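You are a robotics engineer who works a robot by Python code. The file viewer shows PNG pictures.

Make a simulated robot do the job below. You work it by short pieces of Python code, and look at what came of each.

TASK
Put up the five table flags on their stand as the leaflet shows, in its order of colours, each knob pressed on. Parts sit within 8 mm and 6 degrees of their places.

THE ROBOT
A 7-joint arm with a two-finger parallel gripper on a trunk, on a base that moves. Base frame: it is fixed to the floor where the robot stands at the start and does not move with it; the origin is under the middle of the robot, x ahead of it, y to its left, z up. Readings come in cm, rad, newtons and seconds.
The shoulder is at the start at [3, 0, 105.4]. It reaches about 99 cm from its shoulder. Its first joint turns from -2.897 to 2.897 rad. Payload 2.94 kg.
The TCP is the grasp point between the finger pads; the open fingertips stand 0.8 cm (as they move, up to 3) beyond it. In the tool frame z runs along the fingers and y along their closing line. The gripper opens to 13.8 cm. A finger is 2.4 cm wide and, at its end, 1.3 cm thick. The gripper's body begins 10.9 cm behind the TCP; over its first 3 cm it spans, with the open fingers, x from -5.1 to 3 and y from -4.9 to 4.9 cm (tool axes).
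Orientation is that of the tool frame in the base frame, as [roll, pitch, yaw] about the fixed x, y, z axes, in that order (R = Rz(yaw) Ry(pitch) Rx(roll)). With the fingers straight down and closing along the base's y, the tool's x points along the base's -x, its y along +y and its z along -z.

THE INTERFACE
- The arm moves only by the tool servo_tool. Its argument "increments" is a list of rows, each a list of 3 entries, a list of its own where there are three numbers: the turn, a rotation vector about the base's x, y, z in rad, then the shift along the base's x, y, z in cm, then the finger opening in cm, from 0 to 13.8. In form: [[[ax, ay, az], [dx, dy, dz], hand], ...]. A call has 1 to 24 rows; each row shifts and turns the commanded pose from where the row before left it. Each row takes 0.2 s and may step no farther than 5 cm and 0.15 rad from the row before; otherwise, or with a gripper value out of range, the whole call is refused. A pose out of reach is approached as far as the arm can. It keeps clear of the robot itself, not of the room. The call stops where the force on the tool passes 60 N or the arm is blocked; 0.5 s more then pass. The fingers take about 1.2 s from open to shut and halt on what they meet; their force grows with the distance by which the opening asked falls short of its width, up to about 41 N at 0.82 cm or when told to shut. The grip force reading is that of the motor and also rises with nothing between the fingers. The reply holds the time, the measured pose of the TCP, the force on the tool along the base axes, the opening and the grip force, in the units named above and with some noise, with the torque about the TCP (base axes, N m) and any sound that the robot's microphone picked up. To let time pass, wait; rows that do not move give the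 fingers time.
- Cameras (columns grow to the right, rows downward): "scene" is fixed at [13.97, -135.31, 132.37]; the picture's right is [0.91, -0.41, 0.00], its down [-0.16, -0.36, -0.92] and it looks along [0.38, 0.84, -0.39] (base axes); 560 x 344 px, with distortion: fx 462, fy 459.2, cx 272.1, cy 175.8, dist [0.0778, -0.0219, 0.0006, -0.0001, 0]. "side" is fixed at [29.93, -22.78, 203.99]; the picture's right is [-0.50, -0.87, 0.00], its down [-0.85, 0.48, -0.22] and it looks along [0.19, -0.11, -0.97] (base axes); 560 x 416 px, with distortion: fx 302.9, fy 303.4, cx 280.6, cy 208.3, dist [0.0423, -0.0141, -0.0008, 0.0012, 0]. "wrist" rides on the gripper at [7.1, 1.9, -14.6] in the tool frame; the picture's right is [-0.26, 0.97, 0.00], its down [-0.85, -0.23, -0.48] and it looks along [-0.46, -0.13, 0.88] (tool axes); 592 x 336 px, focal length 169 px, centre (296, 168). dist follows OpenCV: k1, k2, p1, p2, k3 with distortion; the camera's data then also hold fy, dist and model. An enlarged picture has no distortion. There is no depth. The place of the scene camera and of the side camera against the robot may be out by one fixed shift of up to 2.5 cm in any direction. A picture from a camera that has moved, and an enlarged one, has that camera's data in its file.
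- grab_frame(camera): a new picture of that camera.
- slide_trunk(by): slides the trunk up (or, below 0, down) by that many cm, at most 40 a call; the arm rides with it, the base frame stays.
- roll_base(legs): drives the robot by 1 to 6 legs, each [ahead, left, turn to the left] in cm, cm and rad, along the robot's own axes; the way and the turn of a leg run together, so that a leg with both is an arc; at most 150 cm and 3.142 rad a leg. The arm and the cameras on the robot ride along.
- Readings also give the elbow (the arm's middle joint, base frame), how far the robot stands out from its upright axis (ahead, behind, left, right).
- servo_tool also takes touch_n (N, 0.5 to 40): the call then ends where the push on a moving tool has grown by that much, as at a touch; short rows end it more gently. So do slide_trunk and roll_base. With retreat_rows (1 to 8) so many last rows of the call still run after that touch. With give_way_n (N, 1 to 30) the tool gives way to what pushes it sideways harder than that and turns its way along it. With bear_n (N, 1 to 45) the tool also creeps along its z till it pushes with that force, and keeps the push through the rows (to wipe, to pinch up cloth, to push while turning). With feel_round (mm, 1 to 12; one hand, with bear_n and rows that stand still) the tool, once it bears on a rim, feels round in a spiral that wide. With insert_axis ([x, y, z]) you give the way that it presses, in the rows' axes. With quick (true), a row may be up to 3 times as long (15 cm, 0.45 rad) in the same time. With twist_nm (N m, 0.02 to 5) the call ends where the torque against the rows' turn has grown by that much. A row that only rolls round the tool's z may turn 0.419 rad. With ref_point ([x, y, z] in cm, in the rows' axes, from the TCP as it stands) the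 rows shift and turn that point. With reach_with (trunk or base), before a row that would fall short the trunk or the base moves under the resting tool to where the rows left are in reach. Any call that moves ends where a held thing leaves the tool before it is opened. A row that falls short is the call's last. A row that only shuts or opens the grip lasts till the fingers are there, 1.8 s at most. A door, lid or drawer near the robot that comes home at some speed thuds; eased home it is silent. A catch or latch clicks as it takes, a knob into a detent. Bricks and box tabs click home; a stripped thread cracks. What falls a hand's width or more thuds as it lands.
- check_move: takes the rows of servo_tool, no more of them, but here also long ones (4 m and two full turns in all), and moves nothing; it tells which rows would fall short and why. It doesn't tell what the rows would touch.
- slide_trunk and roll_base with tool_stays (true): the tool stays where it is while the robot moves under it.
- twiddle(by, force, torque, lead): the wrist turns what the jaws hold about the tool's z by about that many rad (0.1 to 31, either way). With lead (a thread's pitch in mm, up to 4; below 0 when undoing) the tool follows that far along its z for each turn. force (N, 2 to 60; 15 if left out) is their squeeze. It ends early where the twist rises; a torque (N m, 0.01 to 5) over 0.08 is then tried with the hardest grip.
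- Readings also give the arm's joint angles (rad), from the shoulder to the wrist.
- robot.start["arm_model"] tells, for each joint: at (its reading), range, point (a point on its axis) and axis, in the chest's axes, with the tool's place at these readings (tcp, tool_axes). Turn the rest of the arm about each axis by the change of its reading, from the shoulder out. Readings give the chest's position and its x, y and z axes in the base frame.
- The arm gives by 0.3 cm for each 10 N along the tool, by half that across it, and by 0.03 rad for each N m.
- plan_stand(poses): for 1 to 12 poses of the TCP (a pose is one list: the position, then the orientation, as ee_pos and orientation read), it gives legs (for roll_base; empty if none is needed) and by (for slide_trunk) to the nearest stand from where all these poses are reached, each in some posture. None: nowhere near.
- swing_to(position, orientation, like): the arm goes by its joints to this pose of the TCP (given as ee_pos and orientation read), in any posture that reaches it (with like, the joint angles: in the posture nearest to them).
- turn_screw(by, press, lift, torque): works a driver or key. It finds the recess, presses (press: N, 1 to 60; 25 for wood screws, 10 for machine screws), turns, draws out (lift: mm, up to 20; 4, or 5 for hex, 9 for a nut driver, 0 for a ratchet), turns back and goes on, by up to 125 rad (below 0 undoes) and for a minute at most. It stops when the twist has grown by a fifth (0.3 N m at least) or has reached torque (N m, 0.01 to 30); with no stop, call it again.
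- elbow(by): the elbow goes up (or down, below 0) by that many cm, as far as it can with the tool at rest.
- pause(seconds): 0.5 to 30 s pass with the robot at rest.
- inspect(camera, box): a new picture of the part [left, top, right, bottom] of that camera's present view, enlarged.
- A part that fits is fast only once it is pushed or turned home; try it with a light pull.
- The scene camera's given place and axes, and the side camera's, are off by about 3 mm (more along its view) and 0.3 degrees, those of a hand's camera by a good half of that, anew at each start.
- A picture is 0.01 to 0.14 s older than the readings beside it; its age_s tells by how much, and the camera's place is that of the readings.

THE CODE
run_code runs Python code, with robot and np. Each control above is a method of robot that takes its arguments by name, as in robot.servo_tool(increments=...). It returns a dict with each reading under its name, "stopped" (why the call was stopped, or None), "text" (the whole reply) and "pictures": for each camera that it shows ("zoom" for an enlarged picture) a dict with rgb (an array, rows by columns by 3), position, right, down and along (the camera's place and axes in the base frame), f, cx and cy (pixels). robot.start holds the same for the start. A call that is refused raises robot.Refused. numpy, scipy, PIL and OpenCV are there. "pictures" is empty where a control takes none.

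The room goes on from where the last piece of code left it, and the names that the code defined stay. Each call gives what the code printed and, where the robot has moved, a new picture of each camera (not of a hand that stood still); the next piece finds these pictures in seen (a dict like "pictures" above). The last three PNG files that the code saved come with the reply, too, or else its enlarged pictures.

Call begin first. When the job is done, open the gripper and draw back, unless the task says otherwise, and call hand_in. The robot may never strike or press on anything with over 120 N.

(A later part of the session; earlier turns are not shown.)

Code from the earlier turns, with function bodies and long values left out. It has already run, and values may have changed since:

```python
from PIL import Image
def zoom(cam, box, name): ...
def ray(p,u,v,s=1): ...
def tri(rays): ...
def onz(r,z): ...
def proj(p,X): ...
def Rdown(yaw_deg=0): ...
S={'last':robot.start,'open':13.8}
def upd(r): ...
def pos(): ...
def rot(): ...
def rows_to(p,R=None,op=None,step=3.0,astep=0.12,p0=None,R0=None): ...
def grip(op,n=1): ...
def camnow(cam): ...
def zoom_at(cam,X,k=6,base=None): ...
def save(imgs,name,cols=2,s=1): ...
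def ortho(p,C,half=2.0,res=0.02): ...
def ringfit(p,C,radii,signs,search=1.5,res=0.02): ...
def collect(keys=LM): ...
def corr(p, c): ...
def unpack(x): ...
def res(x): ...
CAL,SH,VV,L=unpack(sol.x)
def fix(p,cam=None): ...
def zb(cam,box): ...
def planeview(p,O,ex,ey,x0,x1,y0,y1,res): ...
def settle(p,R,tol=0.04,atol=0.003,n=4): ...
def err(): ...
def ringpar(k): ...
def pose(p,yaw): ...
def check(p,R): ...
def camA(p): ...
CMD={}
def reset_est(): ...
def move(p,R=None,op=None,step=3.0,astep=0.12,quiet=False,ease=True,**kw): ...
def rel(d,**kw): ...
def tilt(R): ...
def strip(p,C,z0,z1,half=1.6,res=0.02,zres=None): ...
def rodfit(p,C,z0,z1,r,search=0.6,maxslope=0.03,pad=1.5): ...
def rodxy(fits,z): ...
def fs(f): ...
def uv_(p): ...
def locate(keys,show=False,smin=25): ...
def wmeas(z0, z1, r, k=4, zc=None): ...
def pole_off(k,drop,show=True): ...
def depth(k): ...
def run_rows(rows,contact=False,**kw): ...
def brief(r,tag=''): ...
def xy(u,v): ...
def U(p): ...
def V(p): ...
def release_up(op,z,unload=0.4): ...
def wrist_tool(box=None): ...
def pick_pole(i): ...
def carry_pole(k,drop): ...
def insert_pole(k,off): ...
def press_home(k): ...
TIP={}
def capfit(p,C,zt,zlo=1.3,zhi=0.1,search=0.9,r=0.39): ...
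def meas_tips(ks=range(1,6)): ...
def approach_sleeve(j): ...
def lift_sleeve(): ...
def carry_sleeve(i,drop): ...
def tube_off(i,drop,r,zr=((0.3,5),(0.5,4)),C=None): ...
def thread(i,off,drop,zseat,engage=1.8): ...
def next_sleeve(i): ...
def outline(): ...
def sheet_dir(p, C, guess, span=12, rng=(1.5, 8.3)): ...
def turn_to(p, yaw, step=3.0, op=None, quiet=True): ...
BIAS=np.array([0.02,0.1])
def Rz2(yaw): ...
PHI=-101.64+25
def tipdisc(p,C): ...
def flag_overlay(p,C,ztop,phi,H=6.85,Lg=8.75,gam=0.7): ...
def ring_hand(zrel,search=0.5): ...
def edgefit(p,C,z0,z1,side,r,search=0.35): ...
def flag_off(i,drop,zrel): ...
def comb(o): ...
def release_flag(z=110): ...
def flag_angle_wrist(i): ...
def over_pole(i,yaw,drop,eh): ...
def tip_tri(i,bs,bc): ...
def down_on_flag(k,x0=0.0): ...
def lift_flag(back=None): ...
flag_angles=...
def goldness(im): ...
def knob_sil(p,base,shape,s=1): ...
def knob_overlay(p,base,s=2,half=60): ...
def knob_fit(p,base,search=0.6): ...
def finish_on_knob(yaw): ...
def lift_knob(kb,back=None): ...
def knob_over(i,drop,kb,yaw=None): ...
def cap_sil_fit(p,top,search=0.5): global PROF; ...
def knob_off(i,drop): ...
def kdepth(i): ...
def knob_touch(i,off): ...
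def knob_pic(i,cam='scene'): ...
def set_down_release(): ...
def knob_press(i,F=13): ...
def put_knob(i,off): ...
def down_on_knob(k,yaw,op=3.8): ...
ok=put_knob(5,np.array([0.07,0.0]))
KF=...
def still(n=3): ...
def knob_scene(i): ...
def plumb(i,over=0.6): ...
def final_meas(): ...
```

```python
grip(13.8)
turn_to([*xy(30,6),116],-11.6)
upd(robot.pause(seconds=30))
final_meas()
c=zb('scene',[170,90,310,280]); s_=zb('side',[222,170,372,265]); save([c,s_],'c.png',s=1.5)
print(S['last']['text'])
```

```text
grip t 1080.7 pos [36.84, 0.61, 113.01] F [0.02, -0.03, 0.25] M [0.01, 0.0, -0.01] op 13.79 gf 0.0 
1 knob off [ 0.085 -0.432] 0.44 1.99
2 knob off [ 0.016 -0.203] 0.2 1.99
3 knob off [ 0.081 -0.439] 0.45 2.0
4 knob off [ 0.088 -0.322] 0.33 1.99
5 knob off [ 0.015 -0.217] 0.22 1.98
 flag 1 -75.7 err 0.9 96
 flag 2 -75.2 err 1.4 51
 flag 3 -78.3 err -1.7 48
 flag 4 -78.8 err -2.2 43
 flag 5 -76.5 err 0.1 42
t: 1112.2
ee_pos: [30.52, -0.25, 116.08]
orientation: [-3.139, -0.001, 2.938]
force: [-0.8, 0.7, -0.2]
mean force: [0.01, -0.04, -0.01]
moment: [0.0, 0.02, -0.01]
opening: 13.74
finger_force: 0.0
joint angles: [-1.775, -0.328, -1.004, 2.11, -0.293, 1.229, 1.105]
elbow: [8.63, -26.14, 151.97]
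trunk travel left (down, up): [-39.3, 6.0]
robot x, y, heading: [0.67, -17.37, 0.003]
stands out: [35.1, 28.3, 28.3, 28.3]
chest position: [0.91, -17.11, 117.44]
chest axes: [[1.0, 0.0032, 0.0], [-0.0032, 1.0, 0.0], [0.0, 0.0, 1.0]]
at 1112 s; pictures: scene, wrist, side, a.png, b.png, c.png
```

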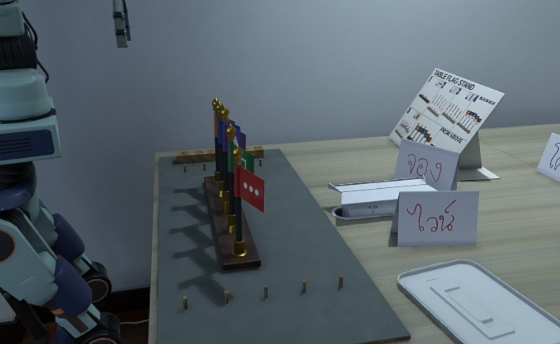

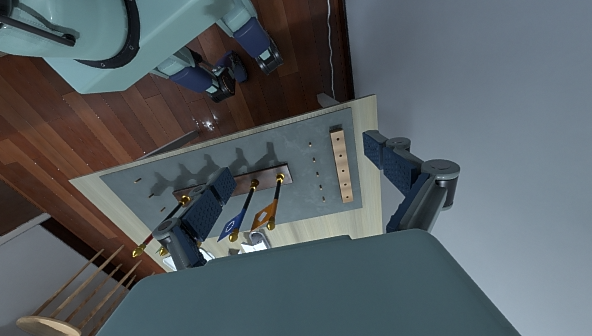

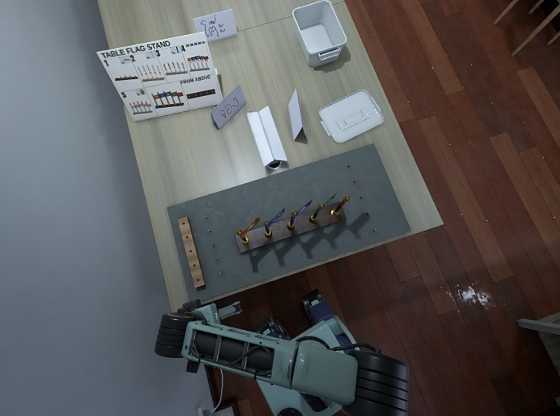

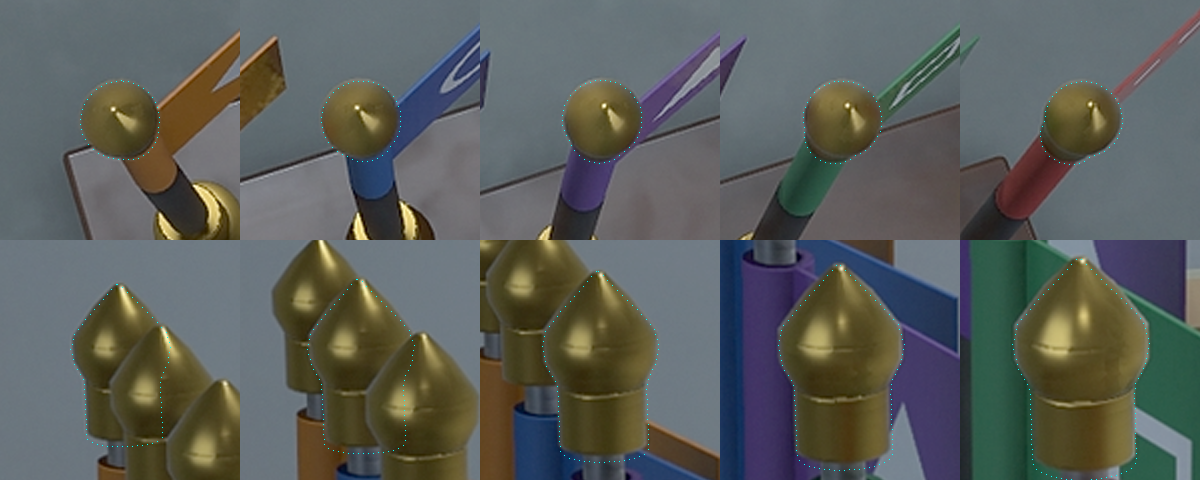

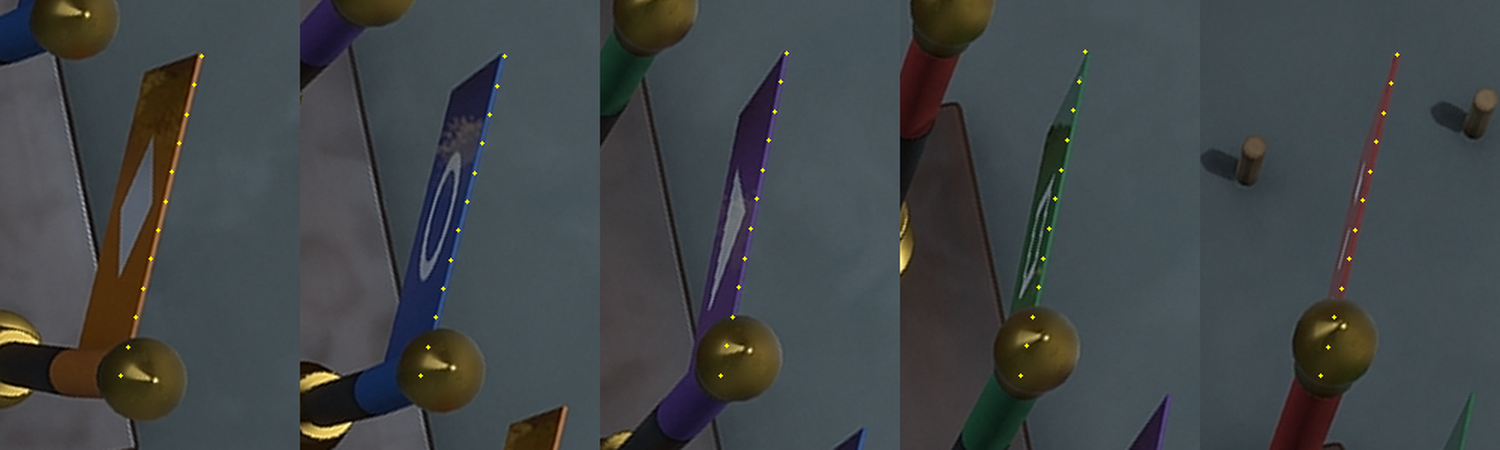

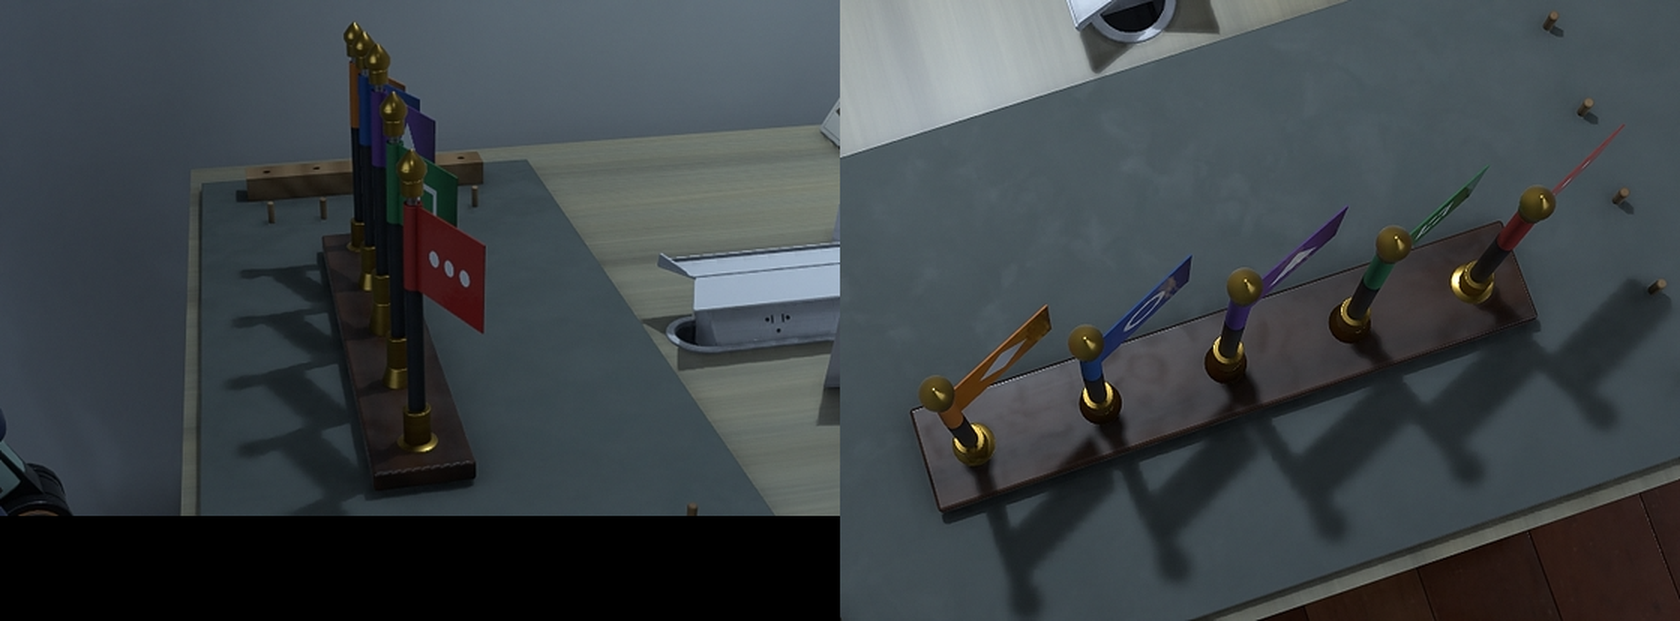

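Request:
hand_in()

```text
Handed in.
```

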